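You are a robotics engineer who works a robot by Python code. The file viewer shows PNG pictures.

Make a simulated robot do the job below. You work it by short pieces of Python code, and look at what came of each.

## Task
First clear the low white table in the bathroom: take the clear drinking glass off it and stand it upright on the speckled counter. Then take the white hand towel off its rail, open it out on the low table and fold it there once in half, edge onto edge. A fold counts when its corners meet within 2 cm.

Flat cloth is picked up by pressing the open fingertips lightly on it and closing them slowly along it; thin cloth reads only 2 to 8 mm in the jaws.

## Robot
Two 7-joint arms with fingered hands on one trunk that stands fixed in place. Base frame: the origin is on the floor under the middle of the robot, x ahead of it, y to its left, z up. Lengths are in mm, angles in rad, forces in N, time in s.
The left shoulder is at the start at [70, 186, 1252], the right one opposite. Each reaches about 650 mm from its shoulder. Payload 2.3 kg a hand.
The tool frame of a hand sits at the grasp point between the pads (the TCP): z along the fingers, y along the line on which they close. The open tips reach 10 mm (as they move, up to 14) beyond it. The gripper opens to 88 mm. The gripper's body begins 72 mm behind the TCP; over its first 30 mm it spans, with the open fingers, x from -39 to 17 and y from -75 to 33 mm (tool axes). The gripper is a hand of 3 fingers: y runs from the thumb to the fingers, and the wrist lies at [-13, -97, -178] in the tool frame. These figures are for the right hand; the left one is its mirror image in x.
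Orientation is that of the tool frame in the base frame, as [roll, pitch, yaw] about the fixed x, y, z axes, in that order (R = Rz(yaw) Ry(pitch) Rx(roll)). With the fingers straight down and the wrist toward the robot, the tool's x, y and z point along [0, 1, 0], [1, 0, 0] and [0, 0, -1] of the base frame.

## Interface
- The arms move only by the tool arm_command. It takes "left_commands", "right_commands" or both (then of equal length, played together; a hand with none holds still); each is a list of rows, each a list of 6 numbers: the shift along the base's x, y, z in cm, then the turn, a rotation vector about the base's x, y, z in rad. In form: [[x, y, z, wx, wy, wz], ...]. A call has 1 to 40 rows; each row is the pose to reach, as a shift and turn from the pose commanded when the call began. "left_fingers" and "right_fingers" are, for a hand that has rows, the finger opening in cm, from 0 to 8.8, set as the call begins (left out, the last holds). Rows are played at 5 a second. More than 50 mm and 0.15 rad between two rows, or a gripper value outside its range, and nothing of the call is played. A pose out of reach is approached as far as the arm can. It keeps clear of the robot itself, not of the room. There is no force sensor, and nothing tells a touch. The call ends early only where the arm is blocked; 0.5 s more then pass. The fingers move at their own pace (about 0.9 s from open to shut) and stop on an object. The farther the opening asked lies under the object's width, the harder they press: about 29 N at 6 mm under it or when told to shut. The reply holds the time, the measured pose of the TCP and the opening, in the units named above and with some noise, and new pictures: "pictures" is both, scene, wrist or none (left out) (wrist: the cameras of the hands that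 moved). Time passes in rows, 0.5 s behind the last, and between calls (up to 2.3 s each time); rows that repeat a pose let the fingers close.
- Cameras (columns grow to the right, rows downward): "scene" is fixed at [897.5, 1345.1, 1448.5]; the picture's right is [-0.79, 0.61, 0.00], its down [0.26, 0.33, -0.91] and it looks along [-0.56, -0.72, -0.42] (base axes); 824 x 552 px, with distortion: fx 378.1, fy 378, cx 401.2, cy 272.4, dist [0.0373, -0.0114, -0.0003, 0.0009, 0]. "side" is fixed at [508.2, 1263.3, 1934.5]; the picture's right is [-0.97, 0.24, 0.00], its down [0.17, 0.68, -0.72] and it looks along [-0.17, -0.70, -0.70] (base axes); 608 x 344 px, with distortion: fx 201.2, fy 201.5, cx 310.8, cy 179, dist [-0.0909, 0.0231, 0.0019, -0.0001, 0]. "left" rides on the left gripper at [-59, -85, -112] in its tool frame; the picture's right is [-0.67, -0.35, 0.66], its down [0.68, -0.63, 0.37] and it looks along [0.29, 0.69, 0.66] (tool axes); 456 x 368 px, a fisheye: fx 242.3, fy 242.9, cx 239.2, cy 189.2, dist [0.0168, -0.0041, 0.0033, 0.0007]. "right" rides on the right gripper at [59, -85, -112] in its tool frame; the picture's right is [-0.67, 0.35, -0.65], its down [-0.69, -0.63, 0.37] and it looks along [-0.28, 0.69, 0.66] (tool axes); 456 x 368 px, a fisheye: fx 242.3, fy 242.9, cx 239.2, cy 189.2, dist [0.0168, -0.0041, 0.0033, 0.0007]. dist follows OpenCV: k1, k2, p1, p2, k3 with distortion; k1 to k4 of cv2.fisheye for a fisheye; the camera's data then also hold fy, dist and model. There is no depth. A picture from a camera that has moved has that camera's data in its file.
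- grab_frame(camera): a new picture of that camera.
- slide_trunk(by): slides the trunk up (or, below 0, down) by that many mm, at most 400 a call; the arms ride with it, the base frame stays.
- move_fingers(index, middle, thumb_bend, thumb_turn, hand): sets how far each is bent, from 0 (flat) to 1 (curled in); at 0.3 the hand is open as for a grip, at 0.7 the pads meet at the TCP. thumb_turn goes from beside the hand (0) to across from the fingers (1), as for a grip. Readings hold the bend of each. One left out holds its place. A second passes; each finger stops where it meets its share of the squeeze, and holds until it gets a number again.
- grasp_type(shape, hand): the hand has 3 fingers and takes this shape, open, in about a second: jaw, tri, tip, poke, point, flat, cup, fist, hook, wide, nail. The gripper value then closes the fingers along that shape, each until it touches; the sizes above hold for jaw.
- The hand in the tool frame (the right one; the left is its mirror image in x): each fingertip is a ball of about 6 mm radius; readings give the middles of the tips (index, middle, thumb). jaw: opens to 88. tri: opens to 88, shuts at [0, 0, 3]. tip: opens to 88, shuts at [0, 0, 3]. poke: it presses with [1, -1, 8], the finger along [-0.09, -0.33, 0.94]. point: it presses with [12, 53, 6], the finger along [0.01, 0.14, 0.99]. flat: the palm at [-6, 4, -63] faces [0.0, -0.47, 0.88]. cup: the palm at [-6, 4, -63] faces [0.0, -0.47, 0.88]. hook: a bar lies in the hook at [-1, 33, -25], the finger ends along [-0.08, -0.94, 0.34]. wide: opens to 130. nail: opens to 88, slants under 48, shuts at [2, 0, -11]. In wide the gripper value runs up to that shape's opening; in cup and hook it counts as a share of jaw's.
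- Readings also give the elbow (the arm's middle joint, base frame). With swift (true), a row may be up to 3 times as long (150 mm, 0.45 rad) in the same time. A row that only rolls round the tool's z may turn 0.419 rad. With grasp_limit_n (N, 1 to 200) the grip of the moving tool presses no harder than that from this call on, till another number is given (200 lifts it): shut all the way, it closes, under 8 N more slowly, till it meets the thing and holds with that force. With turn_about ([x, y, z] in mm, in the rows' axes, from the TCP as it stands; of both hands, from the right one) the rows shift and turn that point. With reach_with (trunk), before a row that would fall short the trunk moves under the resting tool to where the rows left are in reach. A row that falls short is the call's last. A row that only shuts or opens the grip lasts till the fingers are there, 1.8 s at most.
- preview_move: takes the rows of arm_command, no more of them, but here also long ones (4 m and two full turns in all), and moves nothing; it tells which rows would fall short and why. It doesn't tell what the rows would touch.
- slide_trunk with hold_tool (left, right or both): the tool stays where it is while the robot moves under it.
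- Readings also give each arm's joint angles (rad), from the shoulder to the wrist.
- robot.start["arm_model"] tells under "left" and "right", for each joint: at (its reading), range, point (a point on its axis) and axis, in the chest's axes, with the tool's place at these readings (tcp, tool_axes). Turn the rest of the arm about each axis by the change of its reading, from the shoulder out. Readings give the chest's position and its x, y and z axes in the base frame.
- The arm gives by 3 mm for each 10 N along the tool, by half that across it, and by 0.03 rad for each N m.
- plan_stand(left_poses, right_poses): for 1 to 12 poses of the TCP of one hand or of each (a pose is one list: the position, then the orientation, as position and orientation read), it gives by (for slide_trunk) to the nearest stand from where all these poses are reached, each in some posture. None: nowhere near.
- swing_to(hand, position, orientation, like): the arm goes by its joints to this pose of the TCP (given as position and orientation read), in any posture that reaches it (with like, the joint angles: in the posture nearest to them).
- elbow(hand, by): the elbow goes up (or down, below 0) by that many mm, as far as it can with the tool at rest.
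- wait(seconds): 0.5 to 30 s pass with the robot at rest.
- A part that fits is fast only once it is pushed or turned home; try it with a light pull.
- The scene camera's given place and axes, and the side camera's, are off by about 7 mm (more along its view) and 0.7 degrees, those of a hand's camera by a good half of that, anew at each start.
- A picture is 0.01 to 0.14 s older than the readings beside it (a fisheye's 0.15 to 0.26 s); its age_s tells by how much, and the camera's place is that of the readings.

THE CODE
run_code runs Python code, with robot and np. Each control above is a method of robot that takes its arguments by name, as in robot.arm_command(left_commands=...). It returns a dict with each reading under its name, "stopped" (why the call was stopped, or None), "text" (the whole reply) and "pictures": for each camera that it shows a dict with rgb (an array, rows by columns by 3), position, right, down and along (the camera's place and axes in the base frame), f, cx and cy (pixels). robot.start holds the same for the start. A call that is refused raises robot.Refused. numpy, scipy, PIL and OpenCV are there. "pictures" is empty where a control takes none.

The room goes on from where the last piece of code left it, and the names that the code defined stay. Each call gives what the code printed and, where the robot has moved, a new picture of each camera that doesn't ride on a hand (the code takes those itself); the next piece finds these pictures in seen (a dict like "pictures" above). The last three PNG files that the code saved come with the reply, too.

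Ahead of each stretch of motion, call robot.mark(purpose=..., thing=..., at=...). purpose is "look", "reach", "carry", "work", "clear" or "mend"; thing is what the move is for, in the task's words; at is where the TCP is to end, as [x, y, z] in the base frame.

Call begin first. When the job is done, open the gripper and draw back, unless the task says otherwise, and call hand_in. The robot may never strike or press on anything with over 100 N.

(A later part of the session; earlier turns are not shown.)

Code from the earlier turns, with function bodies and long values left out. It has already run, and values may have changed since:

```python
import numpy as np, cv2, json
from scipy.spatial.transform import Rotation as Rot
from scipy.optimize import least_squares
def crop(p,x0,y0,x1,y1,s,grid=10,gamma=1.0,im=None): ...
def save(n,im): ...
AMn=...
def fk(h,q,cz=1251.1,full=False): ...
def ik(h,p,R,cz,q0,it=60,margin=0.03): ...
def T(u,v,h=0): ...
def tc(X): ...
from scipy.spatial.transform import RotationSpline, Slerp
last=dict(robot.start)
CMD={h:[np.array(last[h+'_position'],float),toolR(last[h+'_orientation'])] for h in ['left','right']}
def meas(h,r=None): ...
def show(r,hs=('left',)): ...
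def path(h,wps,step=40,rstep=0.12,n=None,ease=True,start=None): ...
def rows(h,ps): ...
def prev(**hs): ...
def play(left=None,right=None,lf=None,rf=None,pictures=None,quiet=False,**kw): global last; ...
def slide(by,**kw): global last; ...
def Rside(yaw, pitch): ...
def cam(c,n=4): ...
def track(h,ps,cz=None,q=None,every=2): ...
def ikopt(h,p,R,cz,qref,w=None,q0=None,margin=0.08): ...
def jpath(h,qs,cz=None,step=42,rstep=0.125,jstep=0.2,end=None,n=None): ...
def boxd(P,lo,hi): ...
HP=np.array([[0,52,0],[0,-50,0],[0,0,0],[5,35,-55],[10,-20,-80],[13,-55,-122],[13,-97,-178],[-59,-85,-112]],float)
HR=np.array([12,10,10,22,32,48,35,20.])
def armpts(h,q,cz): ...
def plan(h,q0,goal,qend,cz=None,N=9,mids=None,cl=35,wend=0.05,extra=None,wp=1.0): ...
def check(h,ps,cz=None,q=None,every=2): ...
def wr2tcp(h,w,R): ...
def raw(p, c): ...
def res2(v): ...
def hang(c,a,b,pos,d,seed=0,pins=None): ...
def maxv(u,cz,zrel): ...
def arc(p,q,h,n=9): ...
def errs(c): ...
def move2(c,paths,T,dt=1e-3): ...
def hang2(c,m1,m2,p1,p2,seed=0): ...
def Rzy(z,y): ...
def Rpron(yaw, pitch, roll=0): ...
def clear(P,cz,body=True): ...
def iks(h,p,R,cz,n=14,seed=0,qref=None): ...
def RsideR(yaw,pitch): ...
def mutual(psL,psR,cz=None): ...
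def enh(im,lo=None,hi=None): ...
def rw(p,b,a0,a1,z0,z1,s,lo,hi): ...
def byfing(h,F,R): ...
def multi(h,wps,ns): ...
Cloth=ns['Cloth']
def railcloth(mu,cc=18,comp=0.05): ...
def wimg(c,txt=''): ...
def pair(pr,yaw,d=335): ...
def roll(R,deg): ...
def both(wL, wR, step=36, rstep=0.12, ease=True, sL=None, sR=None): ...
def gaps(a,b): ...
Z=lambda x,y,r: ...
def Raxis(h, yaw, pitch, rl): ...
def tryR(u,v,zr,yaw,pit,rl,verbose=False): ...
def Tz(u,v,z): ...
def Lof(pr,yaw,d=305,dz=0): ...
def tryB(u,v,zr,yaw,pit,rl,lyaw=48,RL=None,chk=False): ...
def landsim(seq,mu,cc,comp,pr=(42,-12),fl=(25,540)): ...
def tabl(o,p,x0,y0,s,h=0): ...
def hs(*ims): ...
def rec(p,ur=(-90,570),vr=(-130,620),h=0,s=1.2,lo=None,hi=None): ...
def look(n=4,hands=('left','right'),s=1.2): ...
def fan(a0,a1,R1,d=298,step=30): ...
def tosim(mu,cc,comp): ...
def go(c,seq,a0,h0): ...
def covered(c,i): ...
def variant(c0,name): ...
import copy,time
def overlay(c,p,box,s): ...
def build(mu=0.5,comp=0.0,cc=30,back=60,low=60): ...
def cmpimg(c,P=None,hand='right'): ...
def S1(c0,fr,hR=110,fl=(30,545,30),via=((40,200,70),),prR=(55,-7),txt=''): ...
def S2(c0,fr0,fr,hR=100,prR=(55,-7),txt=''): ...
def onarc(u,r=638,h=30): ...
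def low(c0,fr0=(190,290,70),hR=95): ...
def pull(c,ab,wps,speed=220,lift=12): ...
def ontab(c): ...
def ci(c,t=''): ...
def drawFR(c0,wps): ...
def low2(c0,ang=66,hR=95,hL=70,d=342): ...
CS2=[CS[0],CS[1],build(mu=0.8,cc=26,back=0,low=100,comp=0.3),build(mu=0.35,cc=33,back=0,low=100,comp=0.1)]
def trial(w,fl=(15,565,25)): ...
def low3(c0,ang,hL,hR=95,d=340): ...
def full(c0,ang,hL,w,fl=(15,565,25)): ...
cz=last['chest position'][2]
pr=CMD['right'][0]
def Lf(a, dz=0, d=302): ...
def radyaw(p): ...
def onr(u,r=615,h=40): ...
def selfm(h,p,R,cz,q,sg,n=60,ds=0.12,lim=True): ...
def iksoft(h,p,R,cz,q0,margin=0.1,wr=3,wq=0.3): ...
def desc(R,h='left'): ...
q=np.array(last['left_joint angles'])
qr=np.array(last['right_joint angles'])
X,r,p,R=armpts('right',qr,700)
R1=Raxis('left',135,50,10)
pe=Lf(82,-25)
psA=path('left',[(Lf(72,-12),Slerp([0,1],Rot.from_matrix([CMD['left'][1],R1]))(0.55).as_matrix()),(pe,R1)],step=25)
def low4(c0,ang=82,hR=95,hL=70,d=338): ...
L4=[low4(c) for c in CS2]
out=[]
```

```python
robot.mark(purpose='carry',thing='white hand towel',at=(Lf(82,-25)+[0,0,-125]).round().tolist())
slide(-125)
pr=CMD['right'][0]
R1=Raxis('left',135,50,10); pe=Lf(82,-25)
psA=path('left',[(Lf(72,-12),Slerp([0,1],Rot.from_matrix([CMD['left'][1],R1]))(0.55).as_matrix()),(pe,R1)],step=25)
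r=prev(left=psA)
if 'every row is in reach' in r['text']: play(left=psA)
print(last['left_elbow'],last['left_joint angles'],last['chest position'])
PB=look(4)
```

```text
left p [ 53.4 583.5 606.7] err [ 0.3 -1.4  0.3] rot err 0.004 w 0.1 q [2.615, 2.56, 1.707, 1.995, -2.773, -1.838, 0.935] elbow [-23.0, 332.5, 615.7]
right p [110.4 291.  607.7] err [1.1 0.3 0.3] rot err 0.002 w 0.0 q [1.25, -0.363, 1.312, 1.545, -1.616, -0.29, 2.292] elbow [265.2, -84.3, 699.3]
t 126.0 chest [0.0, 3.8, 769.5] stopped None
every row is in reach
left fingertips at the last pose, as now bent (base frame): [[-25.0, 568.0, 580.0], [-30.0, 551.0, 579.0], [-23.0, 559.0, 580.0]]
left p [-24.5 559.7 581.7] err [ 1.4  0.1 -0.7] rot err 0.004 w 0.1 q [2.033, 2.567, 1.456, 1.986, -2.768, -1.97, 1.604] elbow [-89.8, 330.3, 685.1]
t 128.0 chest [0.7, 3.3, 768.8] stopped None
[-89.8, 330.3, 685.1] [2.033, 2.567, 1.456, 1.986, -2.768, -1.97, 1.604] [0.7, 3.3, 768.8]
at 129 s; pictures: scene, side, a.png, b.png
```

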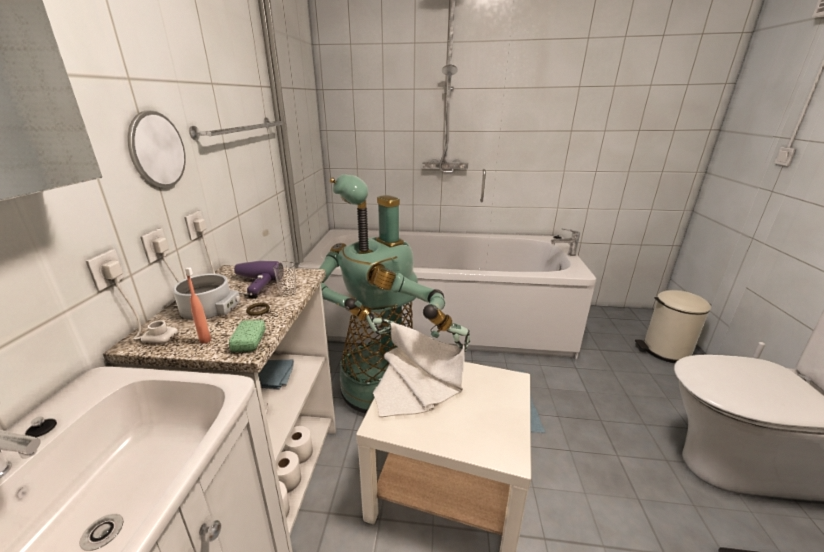

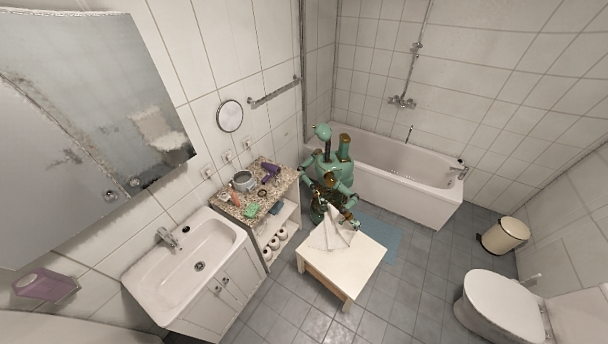

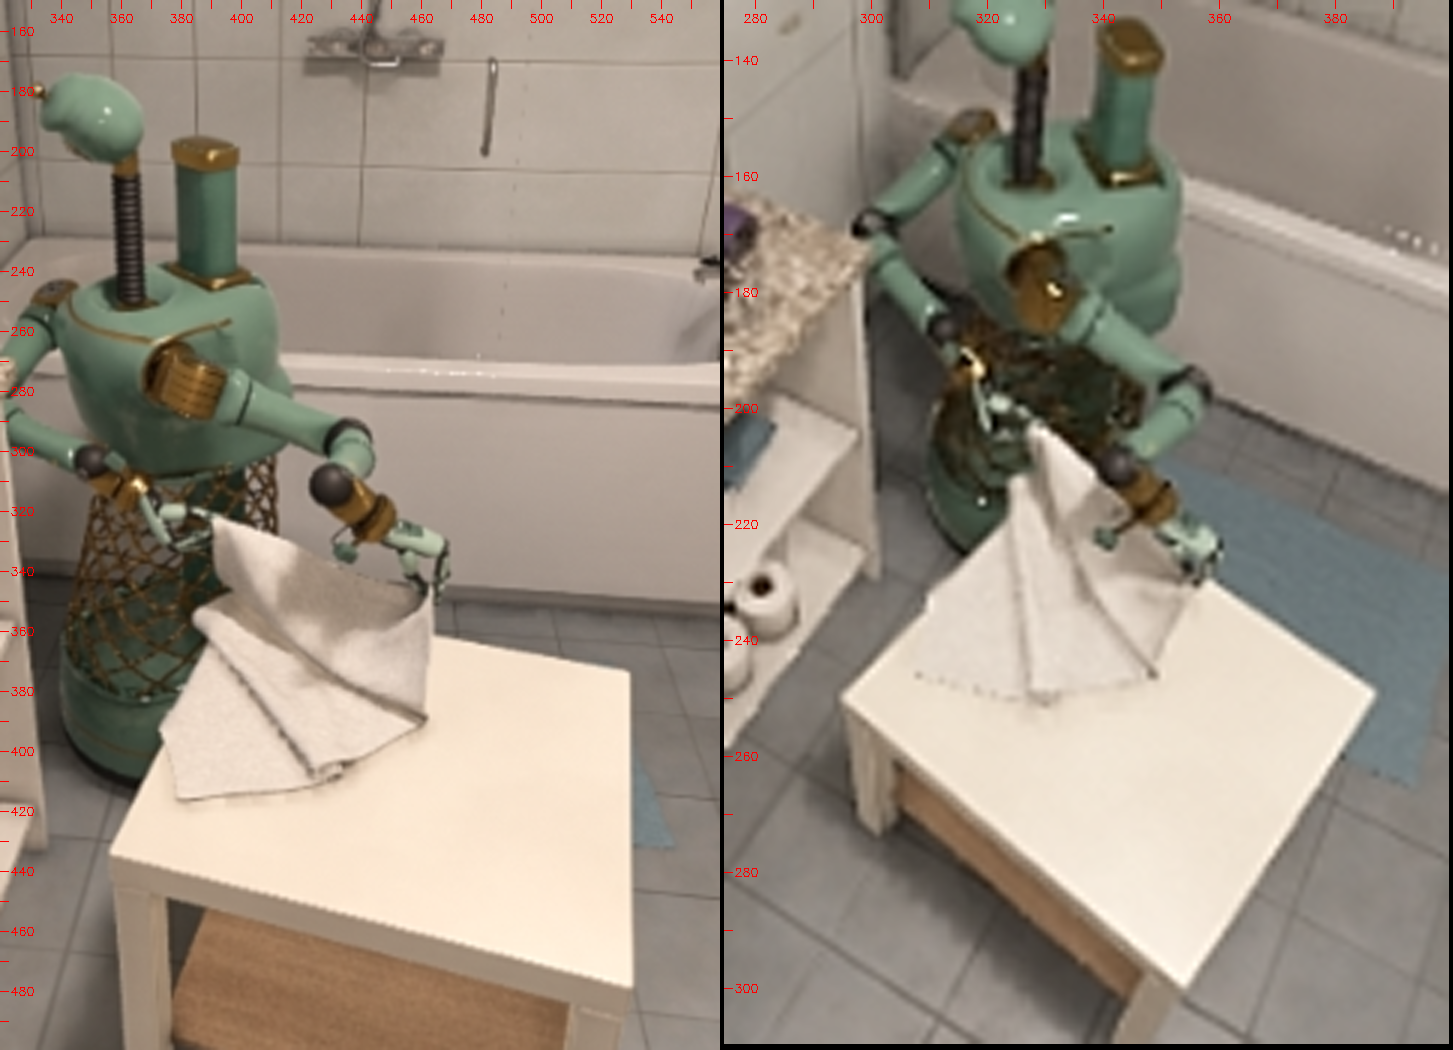

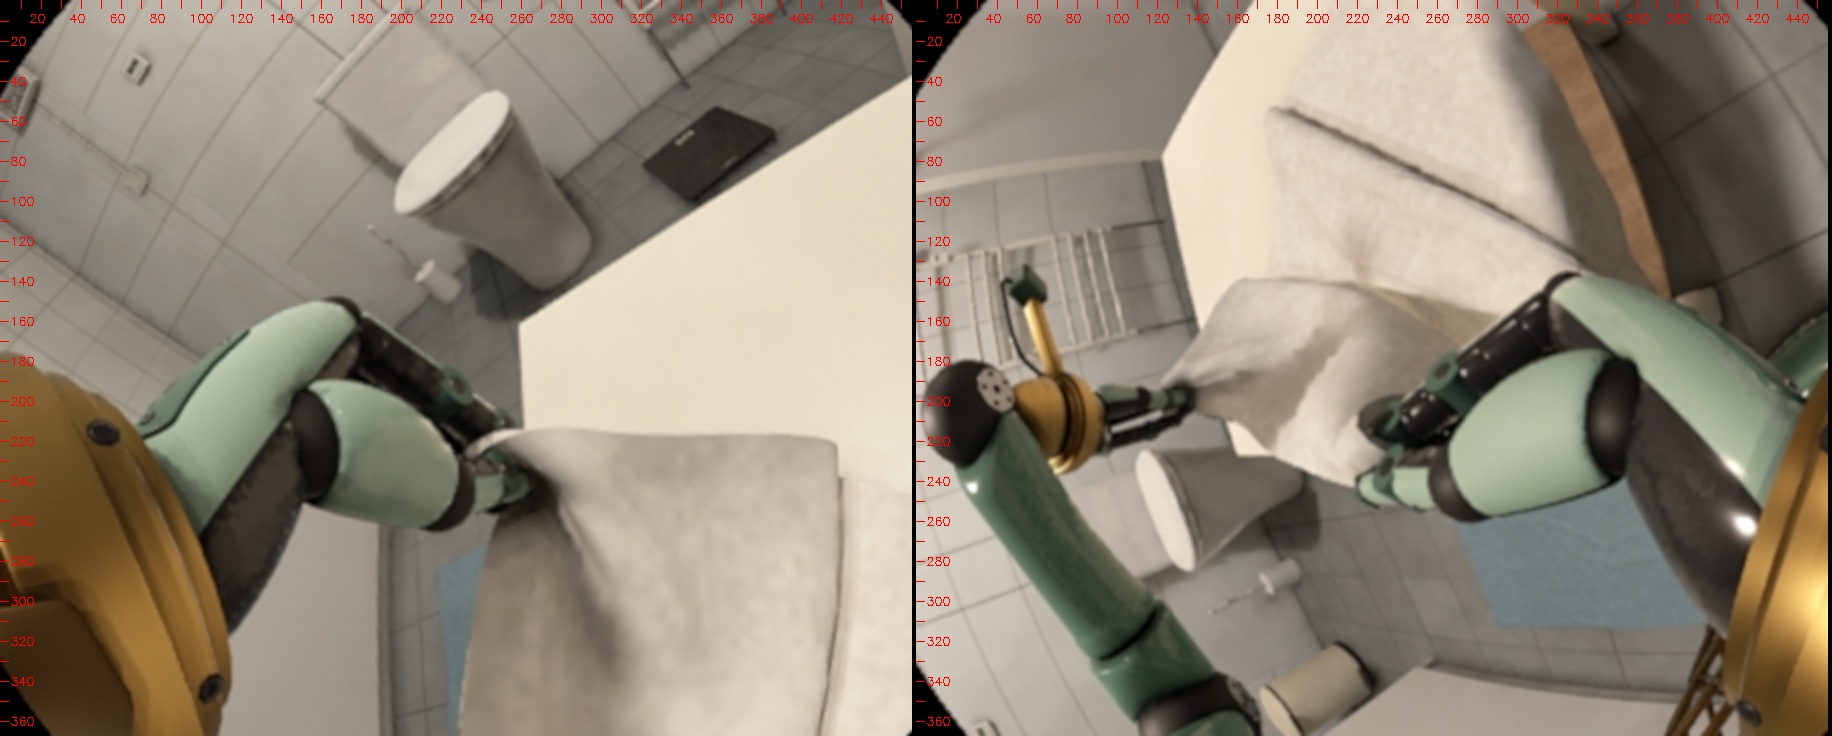

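```python
print(last['right_joint angles'])
czn=last['chest position'][2]-65
stR=(CMD['right'][0]+[0,0,-65],CMD['right'][1]); stL=(CMD['left'][0]+[0,0,-65],CMD['left'][1])
for tgt,Rr in [((40,-125,170),Raxis('right',119,15,150)),((45,-125,190),Raxis('right',119,20,150)),((45,-125,190),Raxis('right',119,25,130))]:
    ps=path('right',[(T(50,-50,105),None),(T(*tgt),Rr)],step=30,start=stR); print(len(ps)); check('right',ps,czn,every=99)
    pc=ps[-1][0]+Rr@[59,-85,-112]; print('cam',tc(pc).round(0)); al=Rr@np.array([-.28,.69,.66])
    print([round(np.degrees(np.arccos(((T(*x)-pc)@al)/np.linalg.norm(T(*x)-pc)))) for x in [(40,0),(390,0),(40,300),(390,300)]])
def Rrad(p,pitch,rl=0,dy=0): return Raxis('left',radyaw(p)+dy,pitch,rl)
p1=T(120,400,85); p2=T(150,498,55)
psL=path('left',[(p1,Rrad(p1,38,5,10)),(p2,Rrad(p2,24))],step=32,start=stL); print(len(psL),np.hypot(*(p2[:2]-[70,186]))); check('left',psL,czn,every=2)
p3=T(240,460,40); p4=T(320,410,35)
ps2=path('left',[(p3,Rrad(p3,24)),(p4,Rrad(p4,24))],step=32,start=psL[-1]); q2=check('left',psL,czn,every=0); check('left',ps2,czn,q2)
```

```text
[1.251, -0.365, 1.311, 1.546, -1.621, -0.288, 2.3]
7
1 [116. 280. 545.] [1.26, -0.32, 1.32, 1.58, -1.59, -0.3, 2.26] e 0 0.00 elb [269. -92. 634.] clear 41 (0)
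7 [165. 188. 618.] [1.42, 0.13, 1.55, 1.99, -1.33, -0.48, 2.14] e 0 0.00 elb [ 298. -192.  670.] clear 17 (7)
min clear 17
cam [  75. -245.  257.]
[9, 46, 16, 35]
7
1 [116. 279. 545.] [1.26, -0.32, 1.32, 1.59, -1.59, -0.3, 2.26] e 0 0.00 elb [269. -94. 634.] clear 41 (0)
7 [169. 191. 638.] [1.54, 0.09, 1.61, 1.96, -1.28, -0.58, 2.22] e 0 0.00 elb [ 300. -184.  699.] clear 17 (7)
min clear 17
cam [  80. -237.  287.]
[8, 44, 18, 35]
7
1 [116. 279. 545.] [1.26, -0.32, 1.32, 1.59, -1.59, -0.3, 2.26] e 0 0.00 elb [269. -94. 634.] clear 41 (0)
7 [169. 191. 638.] [1.62, 0.07, 1.62, 1.94, -1.35, -0.61, 2.0] e 0 0.00 elb [ 300. -178.  717.] clear 23 (5)
min clear 23
cam [  61. -221.  307.]
[10, 37, 23, 32]
9 601.1969514313043
1 [-32. 573. 522.] [1.75, 2.54, 1.45, 1.92, -2.57, -1.78, 1.75] e 0 0.00 elb [-101.  335.  669.] clear 53 (1)
3 [-53. 625. 532.] [1.61, 2.53, 1.43, 1.74, -2.61, -1.41, 1.63] e 0 0.00 elb [-104.  335.  693.] clear 58 (1)
5 [-73. 679. 532.] [1.63, 2.49, 1.36, 1.48, -2.72, -1.05, 1.5] e 0 0.00 elb [-97. 343. 689.] clear 53 (1)
7 [-91. 734. 517.] [1.39, 2.22, 0.98, 1.06, -2.83, -0.6, 2.02] e 0 0.00 elb [-53. 380. 713.] clear 31 (1)
9 [-99. 763. 503.] [1.57, 1.8, -0.16, 0.58, -2.83, -0.3, 2.97] e 2 0.02 elb [ 15. 408. 681.] clear 14 (1)
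min clear 14
min clear 14
1 [-86. 767. 500.] [1.65, 1.78, -0.24, 0.56, -2.83, -0.3, 2.97] e 2 0.02 elb [ 20. 409. 677.] clear 11 (1)
3 [-29. 780. 491.] [2.16, 1.71, -0.75, 0.47, -2.83, -0.27, 2.97] e 2 0.01 elb [ 40. 410. 663.] clear 2 (1)
5 [ 29. 785. 486.] [2.91, 1.67, -1.5, 0.46, -2.83, -0.28, 2.97] e 2 0.01 elb [ 61. 411. 659.] clear -3 (1)
7 [ 80. 787. 483.] [2.94, 1.71, -1.06, 0.37, -2.83, -0.25, 2.48] e 3 0.03 elb [ 71. 410. 650.] clear -4 (1)
8 [ 90. 787. 483.] [2.94, 1.71, -0.97, 0.38, -2.83, -0.26, 2.39] e 2 0.03 elb [ 73. 410. 651.] clear -3 (1)
min clear -5
at 129 s; pictures: none, as the robot has not moved
```

```python
qn=np.array(last['left_joint angles']); pn,Rn=fk('left',qn,czn)
sm=selfm('left',pn,Rn,czn,qn,1,n=24); print([(a.round(2).tolist(),b.round(0).tolist()) for a,b in sm[3::5]])
def marg(h,q): m=AMn[h]['rng']; return np.minimum(q-m[:,0],m[:,1]-q)
def tr(h,ps,cz,q):
    o=[];E=0
    for p,R in ps:
        q1,e,a=ik(h,p,R,cz,q); o.append((q1,np.abs(q1-q).max())); q=q1; E=max(E,e+200*a)
    return o,E
p1=T(120,400,85); p2=T(150,492,55); p3=T(240,452,40); p4=T(320,400,32)
for q0,nm in ((qn,'now'),(sm[13][0],'up')):
  for rl in (-20,0,20,40):
    for dy in (0,12):
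        wp=[(p1,Rrad(p1,40,(rl+10)/2,10+dy/2)),(p2,Rrad(p2,28,rl,dy)),(p3,Rrad(p3,28,rl,dy)),(p4,Rrad(p4,28,rl,dy))]
        ps=path('left',wp,step=32,start=stL); o,E=tr('left',ps,czn,q0)
        print(nm,rl,dy,'E %.0f'%E,'dq %.2f'%max(b for a,b in o),'mid',o[8][0].round(2).tolist(),'end',o[-1][0].round(2).tolist())
```

```text
[([1.73, 2.54, 1.44, 1.99, -2.53, -1.84, 1.86], [-102.0, 335.0, 672.0]), ([1.32, 2.49, 1.44, 1.99, -2.28, -1.6, 2.12], [-94.0, 343.0, 742.0]), ([0.89, 2.45, 1.46, 1.99, -2.09, -1.3, 2.33], [-57.0, 350.0, 803.0]), ([0.45, 2.42, 1.5, 1.99, -1.95, -0.97, 2.51], [1.0, 355.0, 844.0]), ([-0.01, 2.4, 1.56, 1.99, -1.86, -0.63, 2.67], [71.0, 357.0, 857.0])]
now -20 0 E 10 dq 0.34 mid [1.78, 2.23, 1.1, 0.79, -2.83, -0.44, 1.18] end [2.44, 1.82, 0.25, 0.46, -2.83, -0.23, 1.3]
now -20 12 E 0 dq 0.32 mid [2.04, 2.01, 0.84, 0.46, -2.83, -0.49, 1.22] end [2.82, 1.79, -0.11, 0.45, -2.83, -0.5, 1.37]
now 0 0 E 4 dq 0.46 mid [1.77, 2.01, 0.65, 0.56, -2.83, -0.28, 1.92] end [2.36, 1.63, -0.46, 0.56, -2.83, -0.28, 2.46]
now 0 12 E 0 dq 0.35 mid [2.12, 1.98, 0.78, 0.45, -2.83, -0.54, 1.55] end [2.81, 1.81, -0.04, 0.45, -2.83, -0.56, 1.65]
now 20 0 E 0 dq 0.31 mid [1.99, 2.12, 0.98, 0.58, -2.83, -0.38, 1.72] end [2.17, 1.81, 0.35, 0.6, -2.83, -0.38, 2.16]
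now 20 12 E 0 dq 0.36 mid [2.15, 1.99, 0.83, 0.45, -2.83, -0.59, 1.81] end [2.81, 1.83, 0.05, 0.45, -2.83, -0.61, 1.91]
now 40 0 E 0 dq 0.31 mid [2.09, 2.15, 1.12, 0.58, -2.83, -0.45, 1.83] end [2.35, 1.91, 0.56, 0.6, -2.83, -0.45, 2.1]
now 40 12 E 0 dq 0.34 mid [2.19, 2.01, 0.89, 0.45, -2.83, -0.64, 2.06] end [2.82, 1.85, 0.15, 0.45, -2.83, -0.65, 2.16]
up -20 0 E 10 dq 1.07 mid [1.39, 2.06, 0.74, 0.79, -2.83, -0.35, 1.91] end [2.44, 1.82, 0.25, 0.46, -2.83, -0.23, 1.3]
up -20 12 E 0 dq 0.48 mid [1.74, 1.83, 0.15, 0.46, -2.29, -0.36, 1.68] end [2.83, 1.78, -0.2, 0.45, -2.79, -0.5, 1.41]
up 0 0 E 4 dq 0.38 mid [1.77, 2.01, 0.65, 0.56, -2.83, -0.28, 1.92] end [2.36, 1.63, -0.46, 0.56, -2.83, -0.28, 2.46]
up 0 12 E 0 dq 0.55 mid [1.87, 1.83, 0.21, 0.45, -2.33, -0.44, 1.88] end [2.82, 1.78, -0.17, 0.45, -2.76, -0.55, 1.7]
up 20 0 E 0 dq 0.31 mid [1.74, 2.01, 0.63, 0.58, -2.72, -0.32, 2.2] end [2.14, 1.79, 0.3, 0.6, -2.81, -0.37, 2.22]
up 20 12 E 0 dq 0.48 mid [1.89, 1.85, 0.32, 0.45, -2.33, -0.5, 2.1] end [2.82, 1.79, -0.13, 0.45, -2.71, -0.6, 1.98]
up 40 0 E 0 dq 0.30 mid [1.78, 2.03, 0.69, 0.58, -2.59, -0.36, 2.33] end [2.18, 1.82, 0.36, 0.6, -2.7, -0.41, 2.37]
up 40 12 E 0 dq 0.42 mid [1.93, 1.88, 0.42, 0.45, -2.33, -0.55, 2.31] end [2.81, 1.8, -0.08, 0.45, -2.67, -0.63, 2.24]
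at 129 s; pictures: none, as the robot has not moved
```

```python
robot.mark(purpose='carry',thing='white hand towel',at=(CMD['left'][0]+[0,0,-65]).round().tolist())
slide(-65)
p1=T(120,400,85); p2=T(150,492,55)
psL=path('left',[(p1,Rrad(p1,40,15,12)),(p2,Rrad(p2,27,20,5))],step=28)
RrR=Raxis('right',119,25,130)
psR=[tuple(CMD['right'])]*2+path('right',[(T(46,-52,108),None),(T(28,-125,190),RrR)],n=len(psL)-2)
print(len(psL),len(psR),gaps(psL,psR)); check('right',psR,every=99); check('left',psL,every=99)
r=prev(left=psL,right=psR)
PB=look(4)
```

```text
left p [-25.3 559.9 516.8] err [ 0.6  0.3 -0.6] rot err 0.007 w 0.1 q [2.009, 2.564, 1.468, 1.99, -2.744, -1.969, 1.616] elbow [-89.6, 329.6, 620.9]
right p [108.1 290.6 544.2] err [-1.2 -0.1  1.8] rot err 0.004 w 0.0 q [1.265, -0.367, 1.314, 1.552, -1.621, -0.288, 2.311] elbow [264.7, -85.1, 635.0]
t 130.1 chest [0.8, 2.0, 702.5] stopped None
10 10 [314, 338, 376, 426, 473, 517, 560, 601, 630, 643]
1 [109. 291. 542.] [1.23, -0.37, 1.32, 1.53, -1.61, -0.31, 2.27] e 0 0.00 elb [262. -82. 630.] clear 38 (0)
10 [155. 181. 638.] [1.65, 0.09, 1.6, 2.04, -1.41, -0.57, 2.11] e 0 0.00 elb [ 299. -185.  723.] clear 39 (5)
min clear 38
1 [-31. 571. 521.] [1.78, 2.54, 1.46, 1.93, -2.58, -1.81, 1.76] e 0 0.00 elb [-100.  335.  663.] clear 53 (1)
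10 [-96. 758. 503.] [1.83, 2.15, 0.99, 0.69, -2.83, -0.57, 1.93] e 0 0.00 elb [-32. 388. 662.] clear 19 (1)
min clear 19
every row is in reach
left fingertips at the last pose, as now bent (base frame): [[-92.0, 766.0, 502.0], [-102.0, 754.0, 497.0], [-94.0, 757.0, 499.0]]
right fingertips at the last pose, as now bent (base frame): [[156.0, 186.0, 642.0], [150.0, 178.0, 631.0], [151.0, 181.0, 641.0]]
at 130 s; pictures: scene, side, a.png, b.png
```

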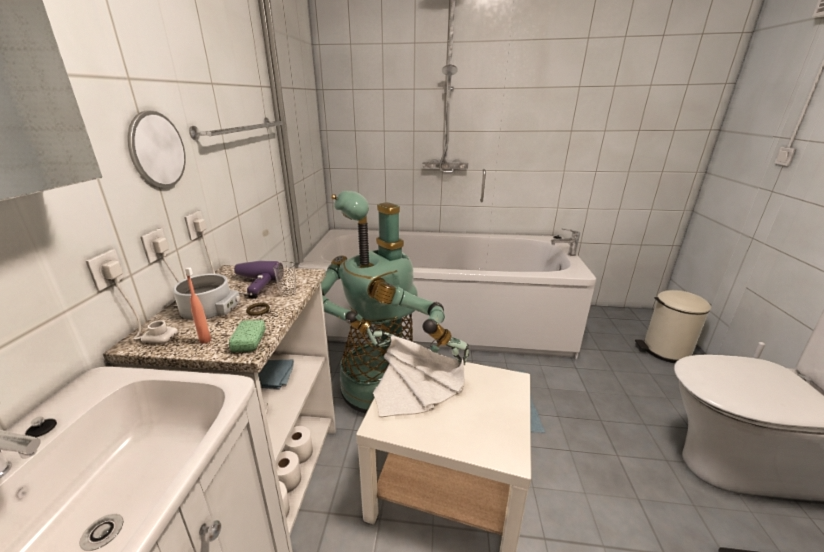

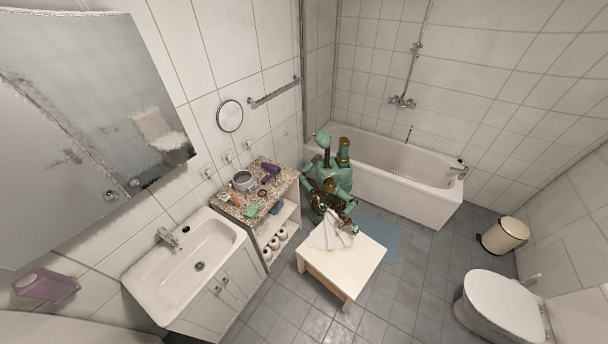

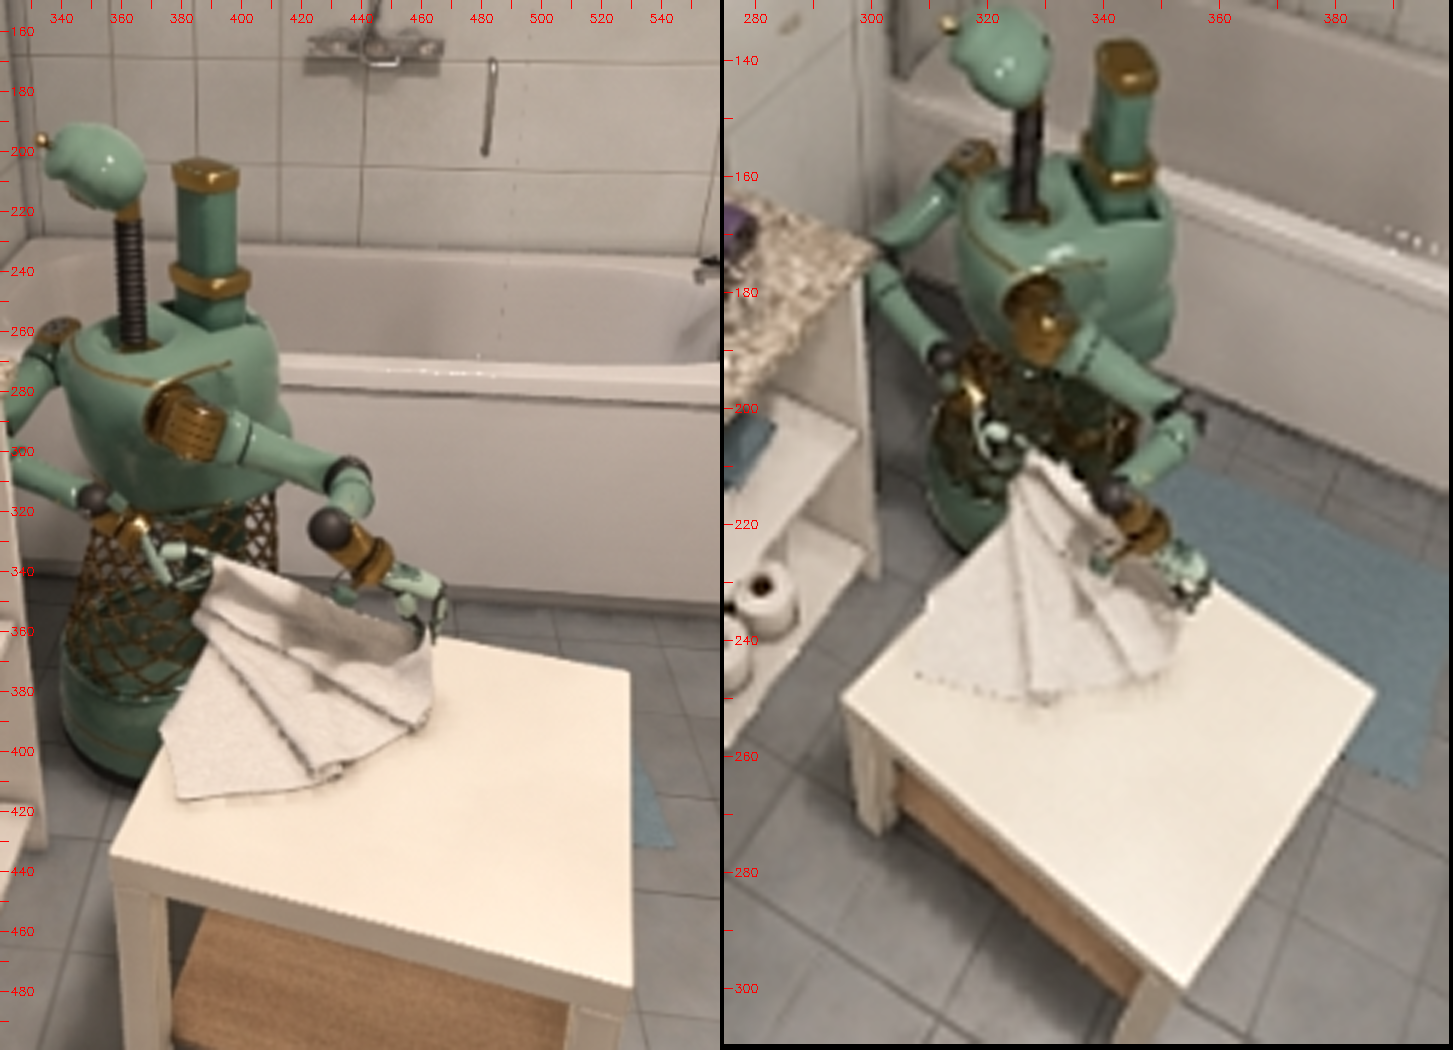

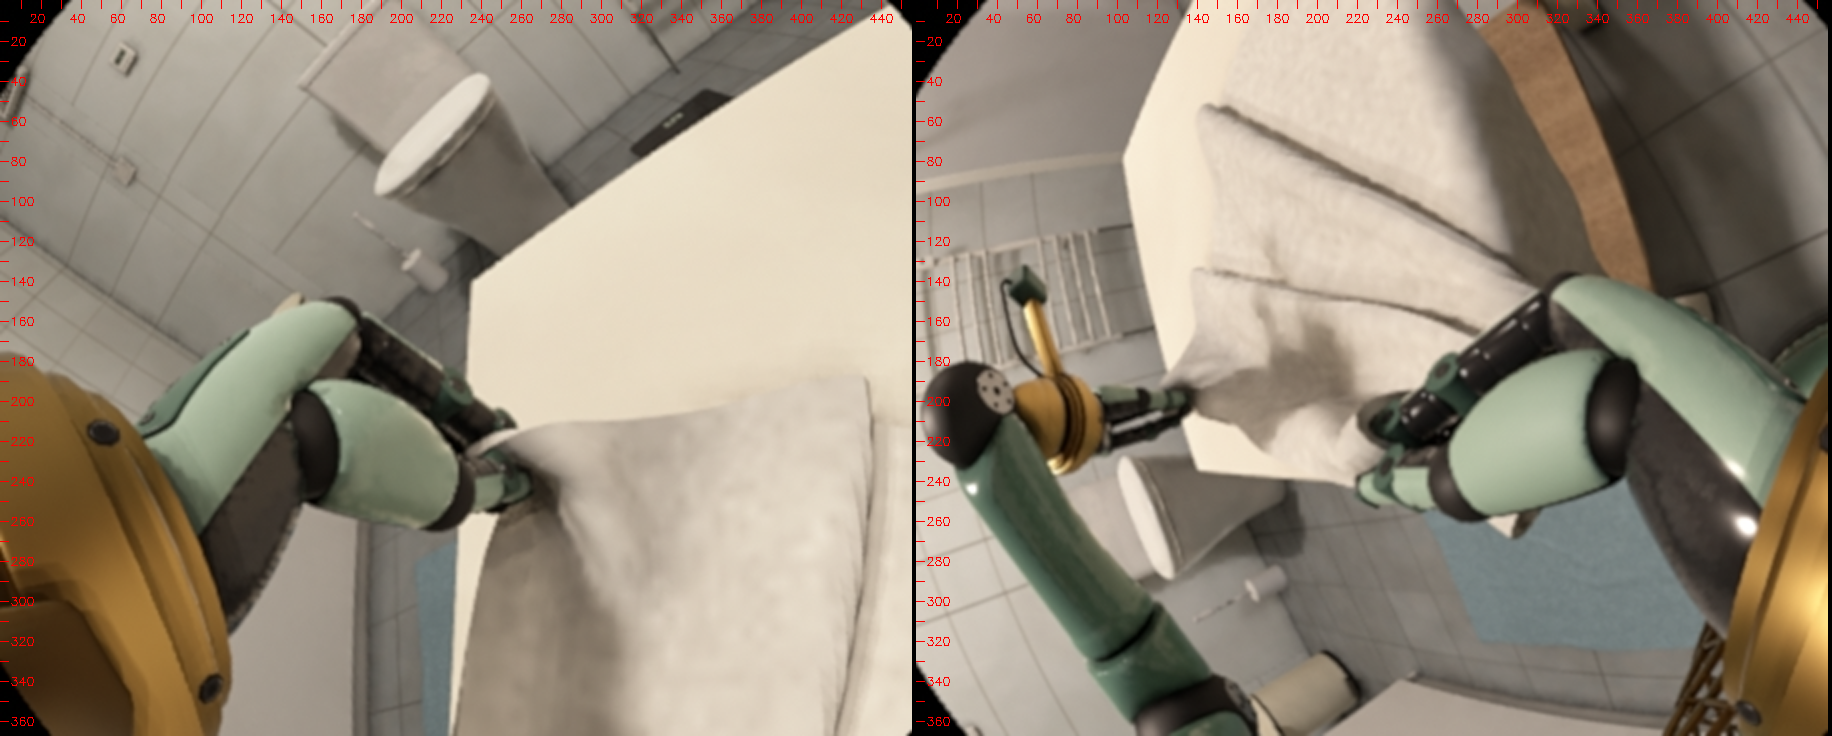

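```python
robot.mark(purpose='work',thing='white hand towel',at=p2.round().tolist())
psL1=[tuple(CMD['left'])]+psL
psR1=[tuple(CMD['right'])]+psR
play(left=psL1,right=psR1,rf=45)
PB=look(4)
```

```text
left p [-93.1 756.5 502.2] err [ 3.  -1.4 -0.8] rot err 0.007 w 0.1 q [1.637, 2.119, 0.876, 0.773, -2.754, -0.572, 2.157] elbow [-30.7, 389.2, 677.6]
right p [155.3 182.7 637.5] err [ 0.5  1.5 -0.5] rot err 0.008 w 45.6 q [1.669, 0.101, 1.59, 2.035, -1.379, -0.557, 2.082] elbow [299.4, -183.0, 723.2]
t 134.4 chest [1.1, 2.0, 702.8] stopped None
at 136 s; pictures: scene, side, a.png, b.png
```

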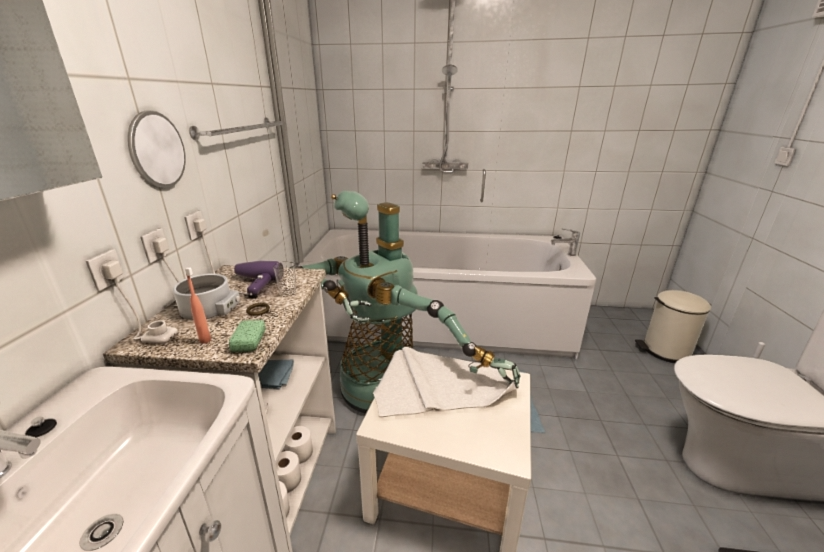

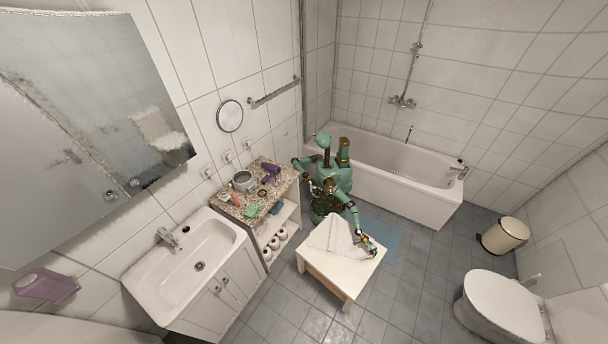

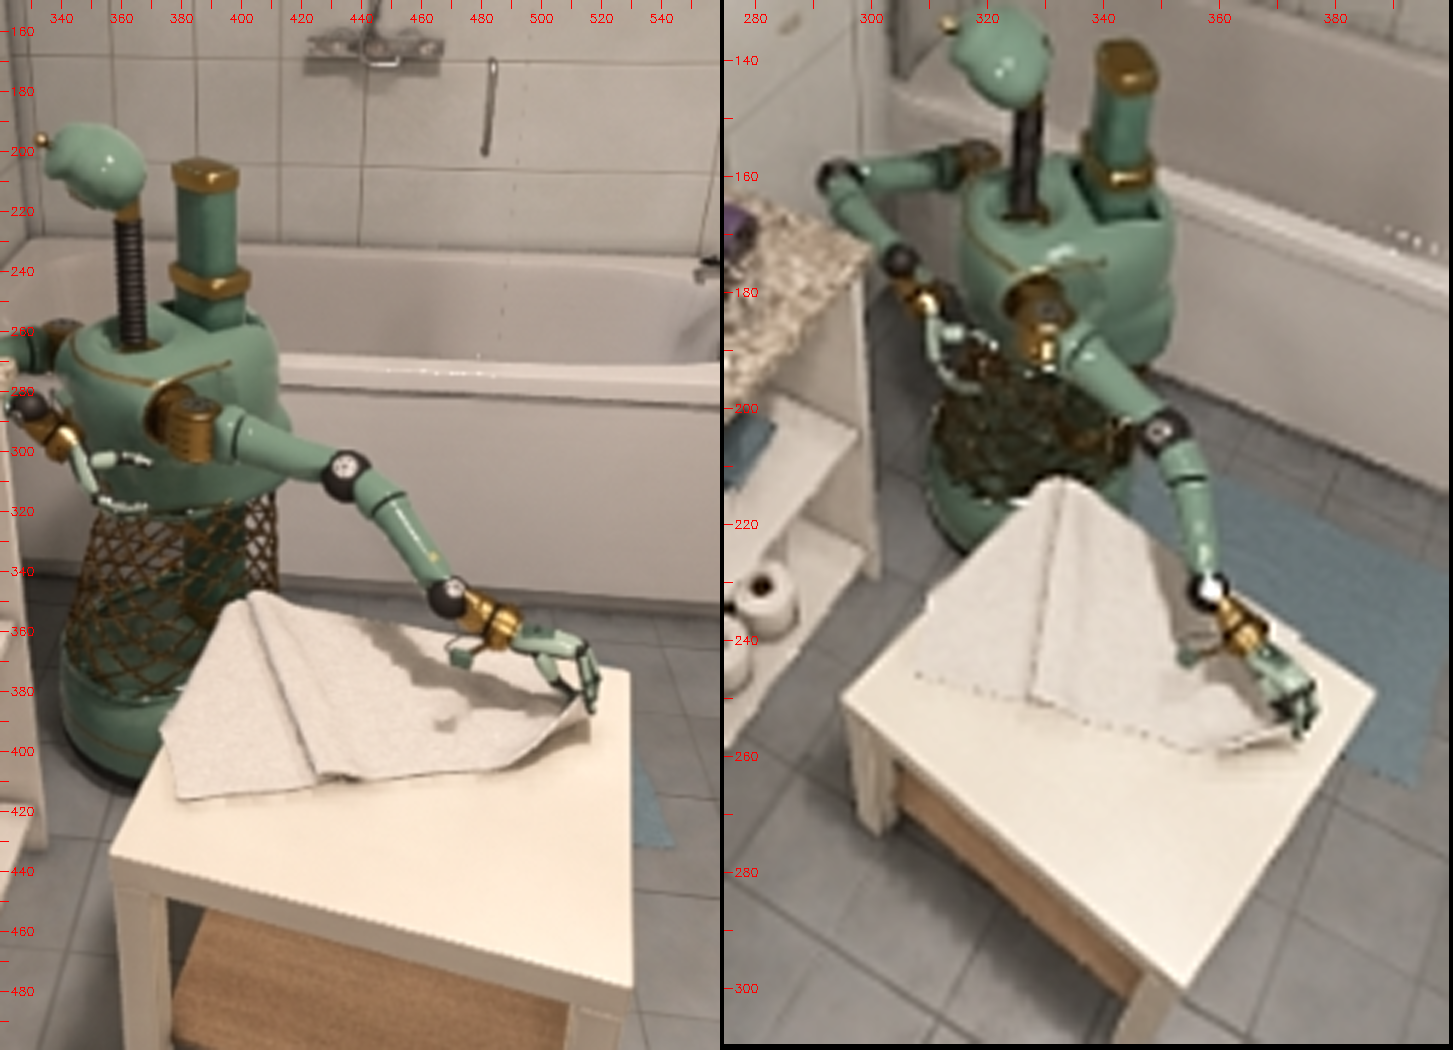

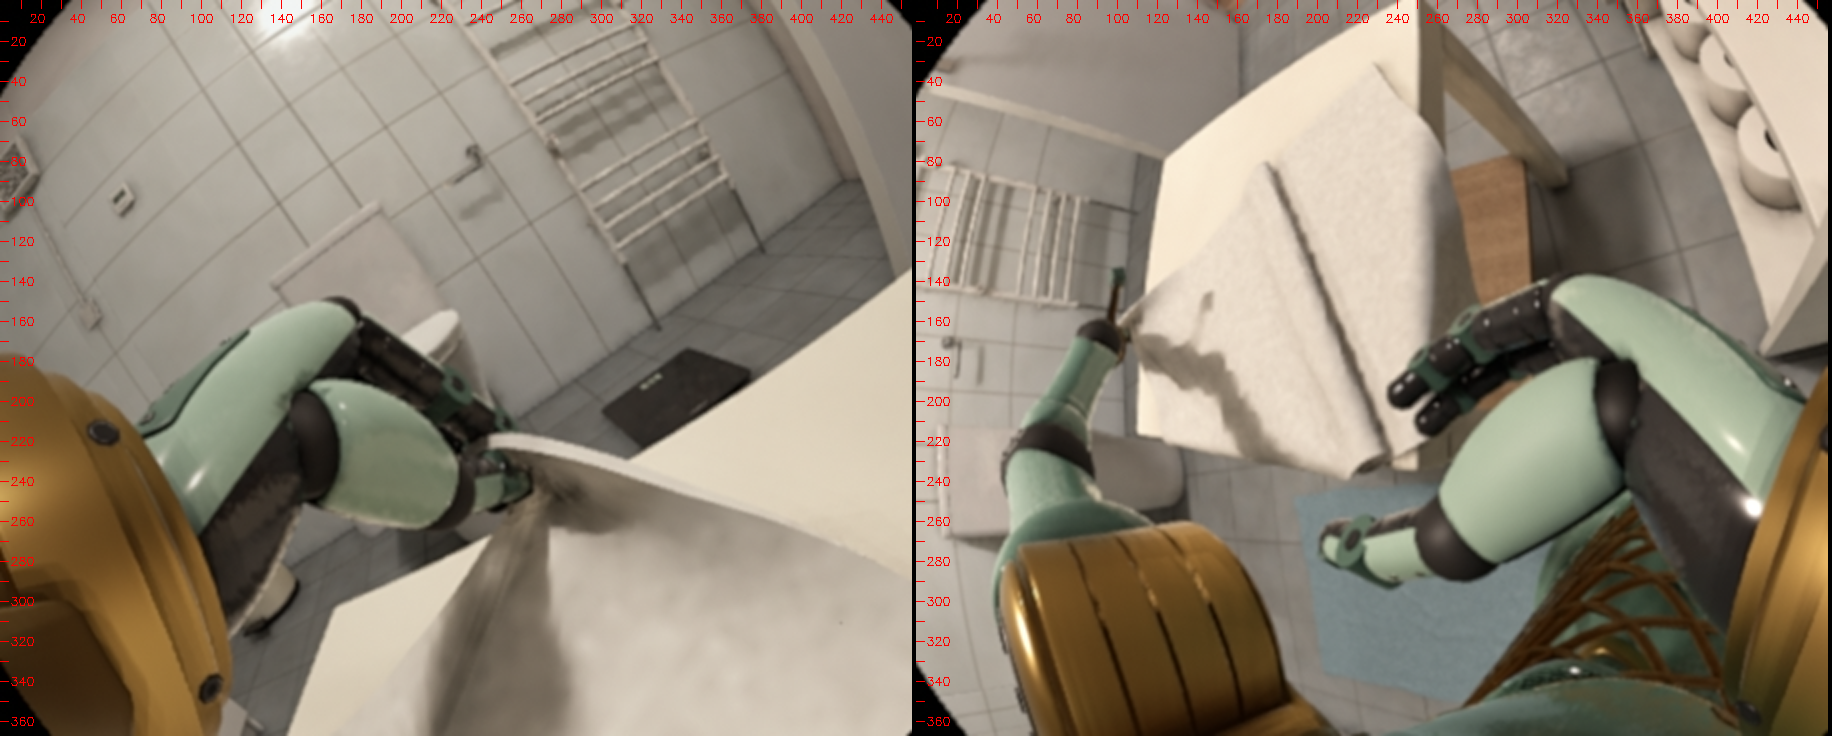

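```python
PB={c:cam(c,6) for c in ('scene','side','left','right')}
save('a.png',hs(rec(PB['scene'],s=0.95,h=3,lo=120,hi=250),rec(PB['side'],s=0.95,h=3,lo=120,hi=250),rec(PB['right'],s=0.95,h=3,lo=120,hi=250)))
save('b.png',hs(crop(PB['scene'],360,335,540,430,6),crop(PB['right'],100,20,300,250,3.2)))
print(tc(meas('left')[0]))
```

```text
[151.7 489.2  54.2]
at 136 s; pictures: a.png, b.png
```

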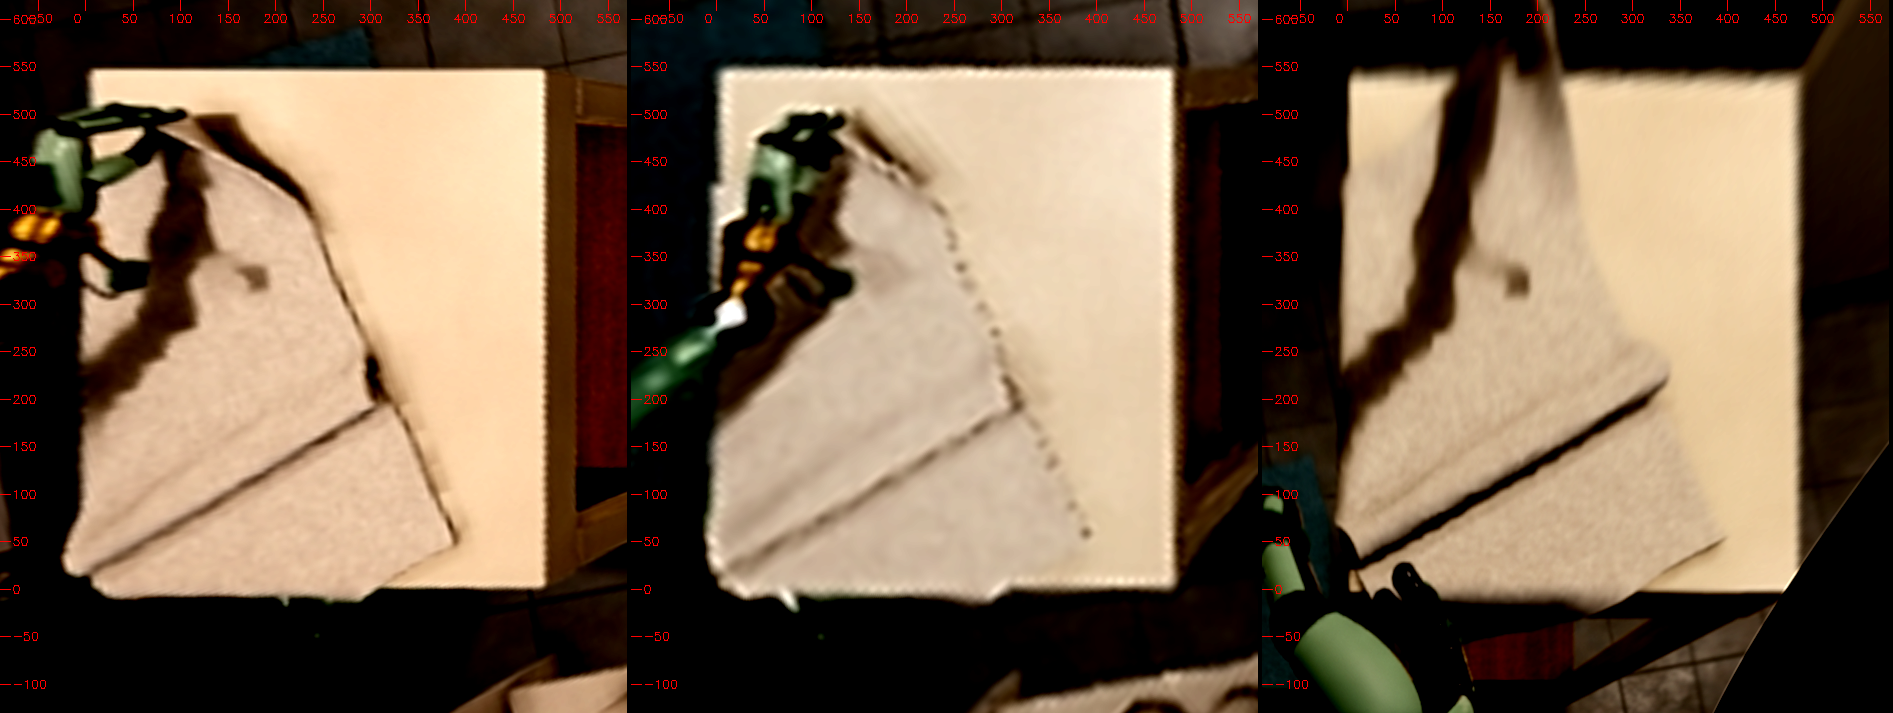

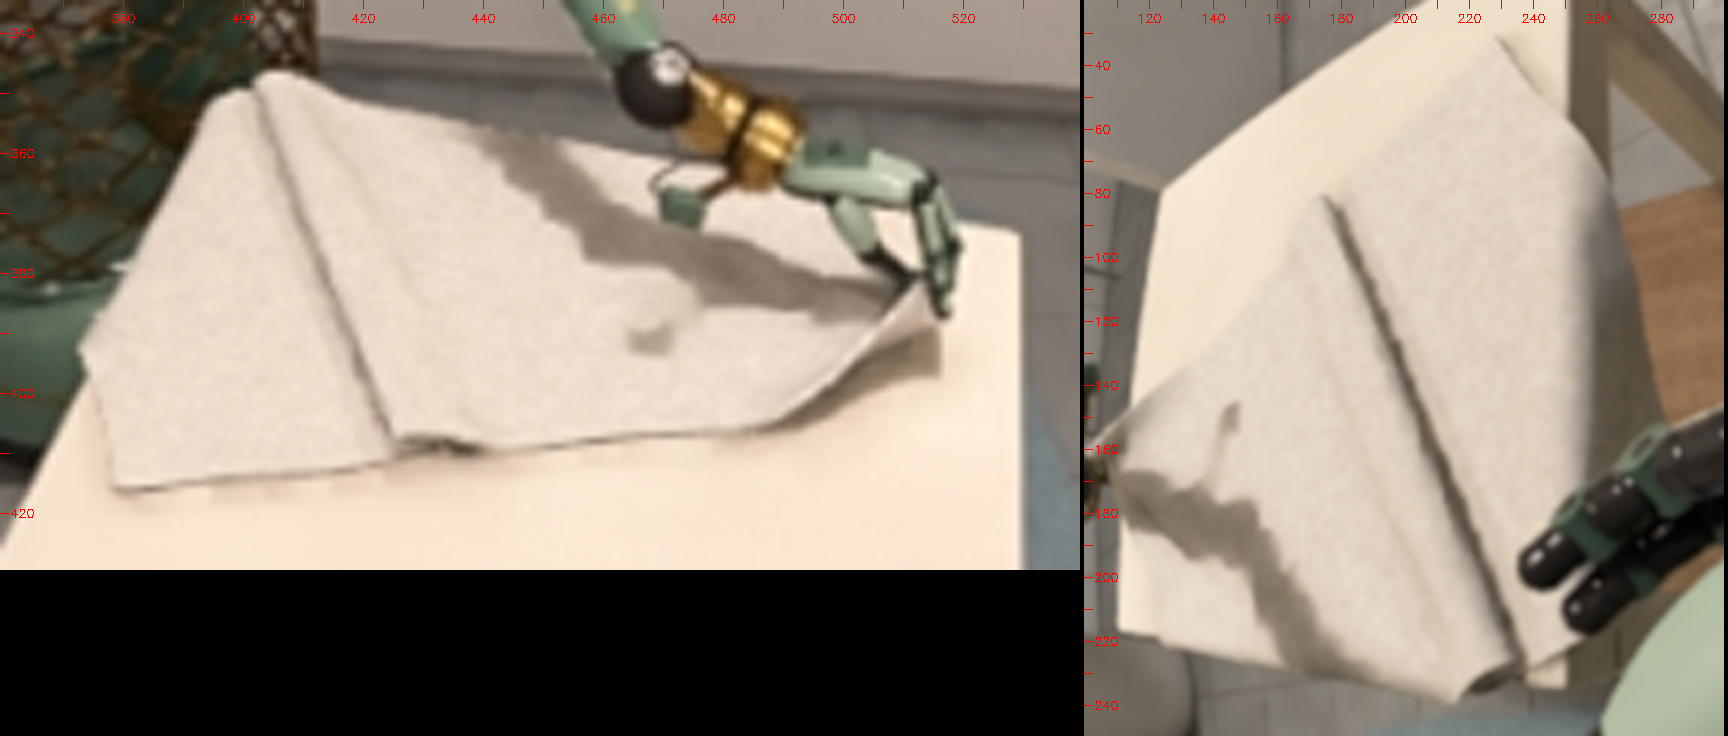

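```python
def build2(cc=20,mu=0.6,mus=0.5,comp=0.0,L=585,alt=True):
    c=Cloth(350,L,13,21,c=cc,mu=mu,mus=mus,comp=comp,alt=alt); c.drag=4
    th=np.radians(114.5); eb=np.array([np.cos(th),np.sin(th),0]); ea=np.array([np.sin(th),-np.cos(th),0]); NR=np.array([392,48,2.])
    hb=L/20; j=np.round(c.m[:,1]/hb).astype(int); b=np.where(j<=7,j*hb,j*hb-2*hb+1.5); z=np.where(j<=7,0,np.where(j==8,11,np.where(j==9,13,np.where(j==10,4,0))))
    c.x=NR+np.outer(c.m[:,0]-350,ea)+np.outer(b,eb)+np.outer(z,[0,0,1.])
    fx=np.where((j<=6)&(c.x[:,1]>20)&(c.x[:,0]>20))[0]; k=c.corners(); c.grab(np.r_[k[3],fx])
    move2(c,[[[160,505,62]]]+[[c.x[i].copy()] for i in fx],0.9); c.grab(k[3]); c.run(0.5); return c
t0=time.time(); C3=[build2(14),build2(18),build2(22,mu=0.8,comp=0.1)]; print(time.time()-t0)
def cmp2(c): return hs(overlay(c,PB['scene'],(360,335,540,430),3.6),overlay(c,PB['right'],(100,20,300,250),1.5),c.img(sc=0.45))
save('a.png',np.vstack([cmp2(c) for c in C3]))
for c in C3: print(c.x[c.corners()].round(0).tolist(), c.x[c.I[-1,6:11]].round(0).tolist())
```

```text
6.913147449493408
[[76.0, -8.0, -97.0], [392.0, 48.0, 2.0], [-11.0, 379.0, -146.0], [160.0, 505.0, 62.0]] [[319.0, 208.0, 2.0], [307.0, 234.0, 2.0], [319.0, 208.0, 9.0], [307.0, 235.0, 5.0], [294.0, 261.0, 2.0]]
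[[76.0, -11.0, -96.0], [392.0, 48.0, 2.0], [-8.0, 379.0, -146.0], [160.0, 505.0, 62.0]] [[319.0, 208.0, 2.0], [307.0, 234.0, 2.0], [319.0, 208.0, 9.0], [307.0, 235.0, 5.0], [294.0, 261.0, 2.0]]
[[76.0, -15.0, -98.0], [392.0, 48.0, 2.0], [-5.0, 381.0, -147.0], [160.0, 505.0, 62.0]] [[319.0, 208.0, 2.0], [307.0, 234.0, 2.0], [319.0, 209.0, 7.0], [307.0, 235.0, 5.0], [294.0, 262.0, 2.0]]
at 136 s; pictures: a.png
```

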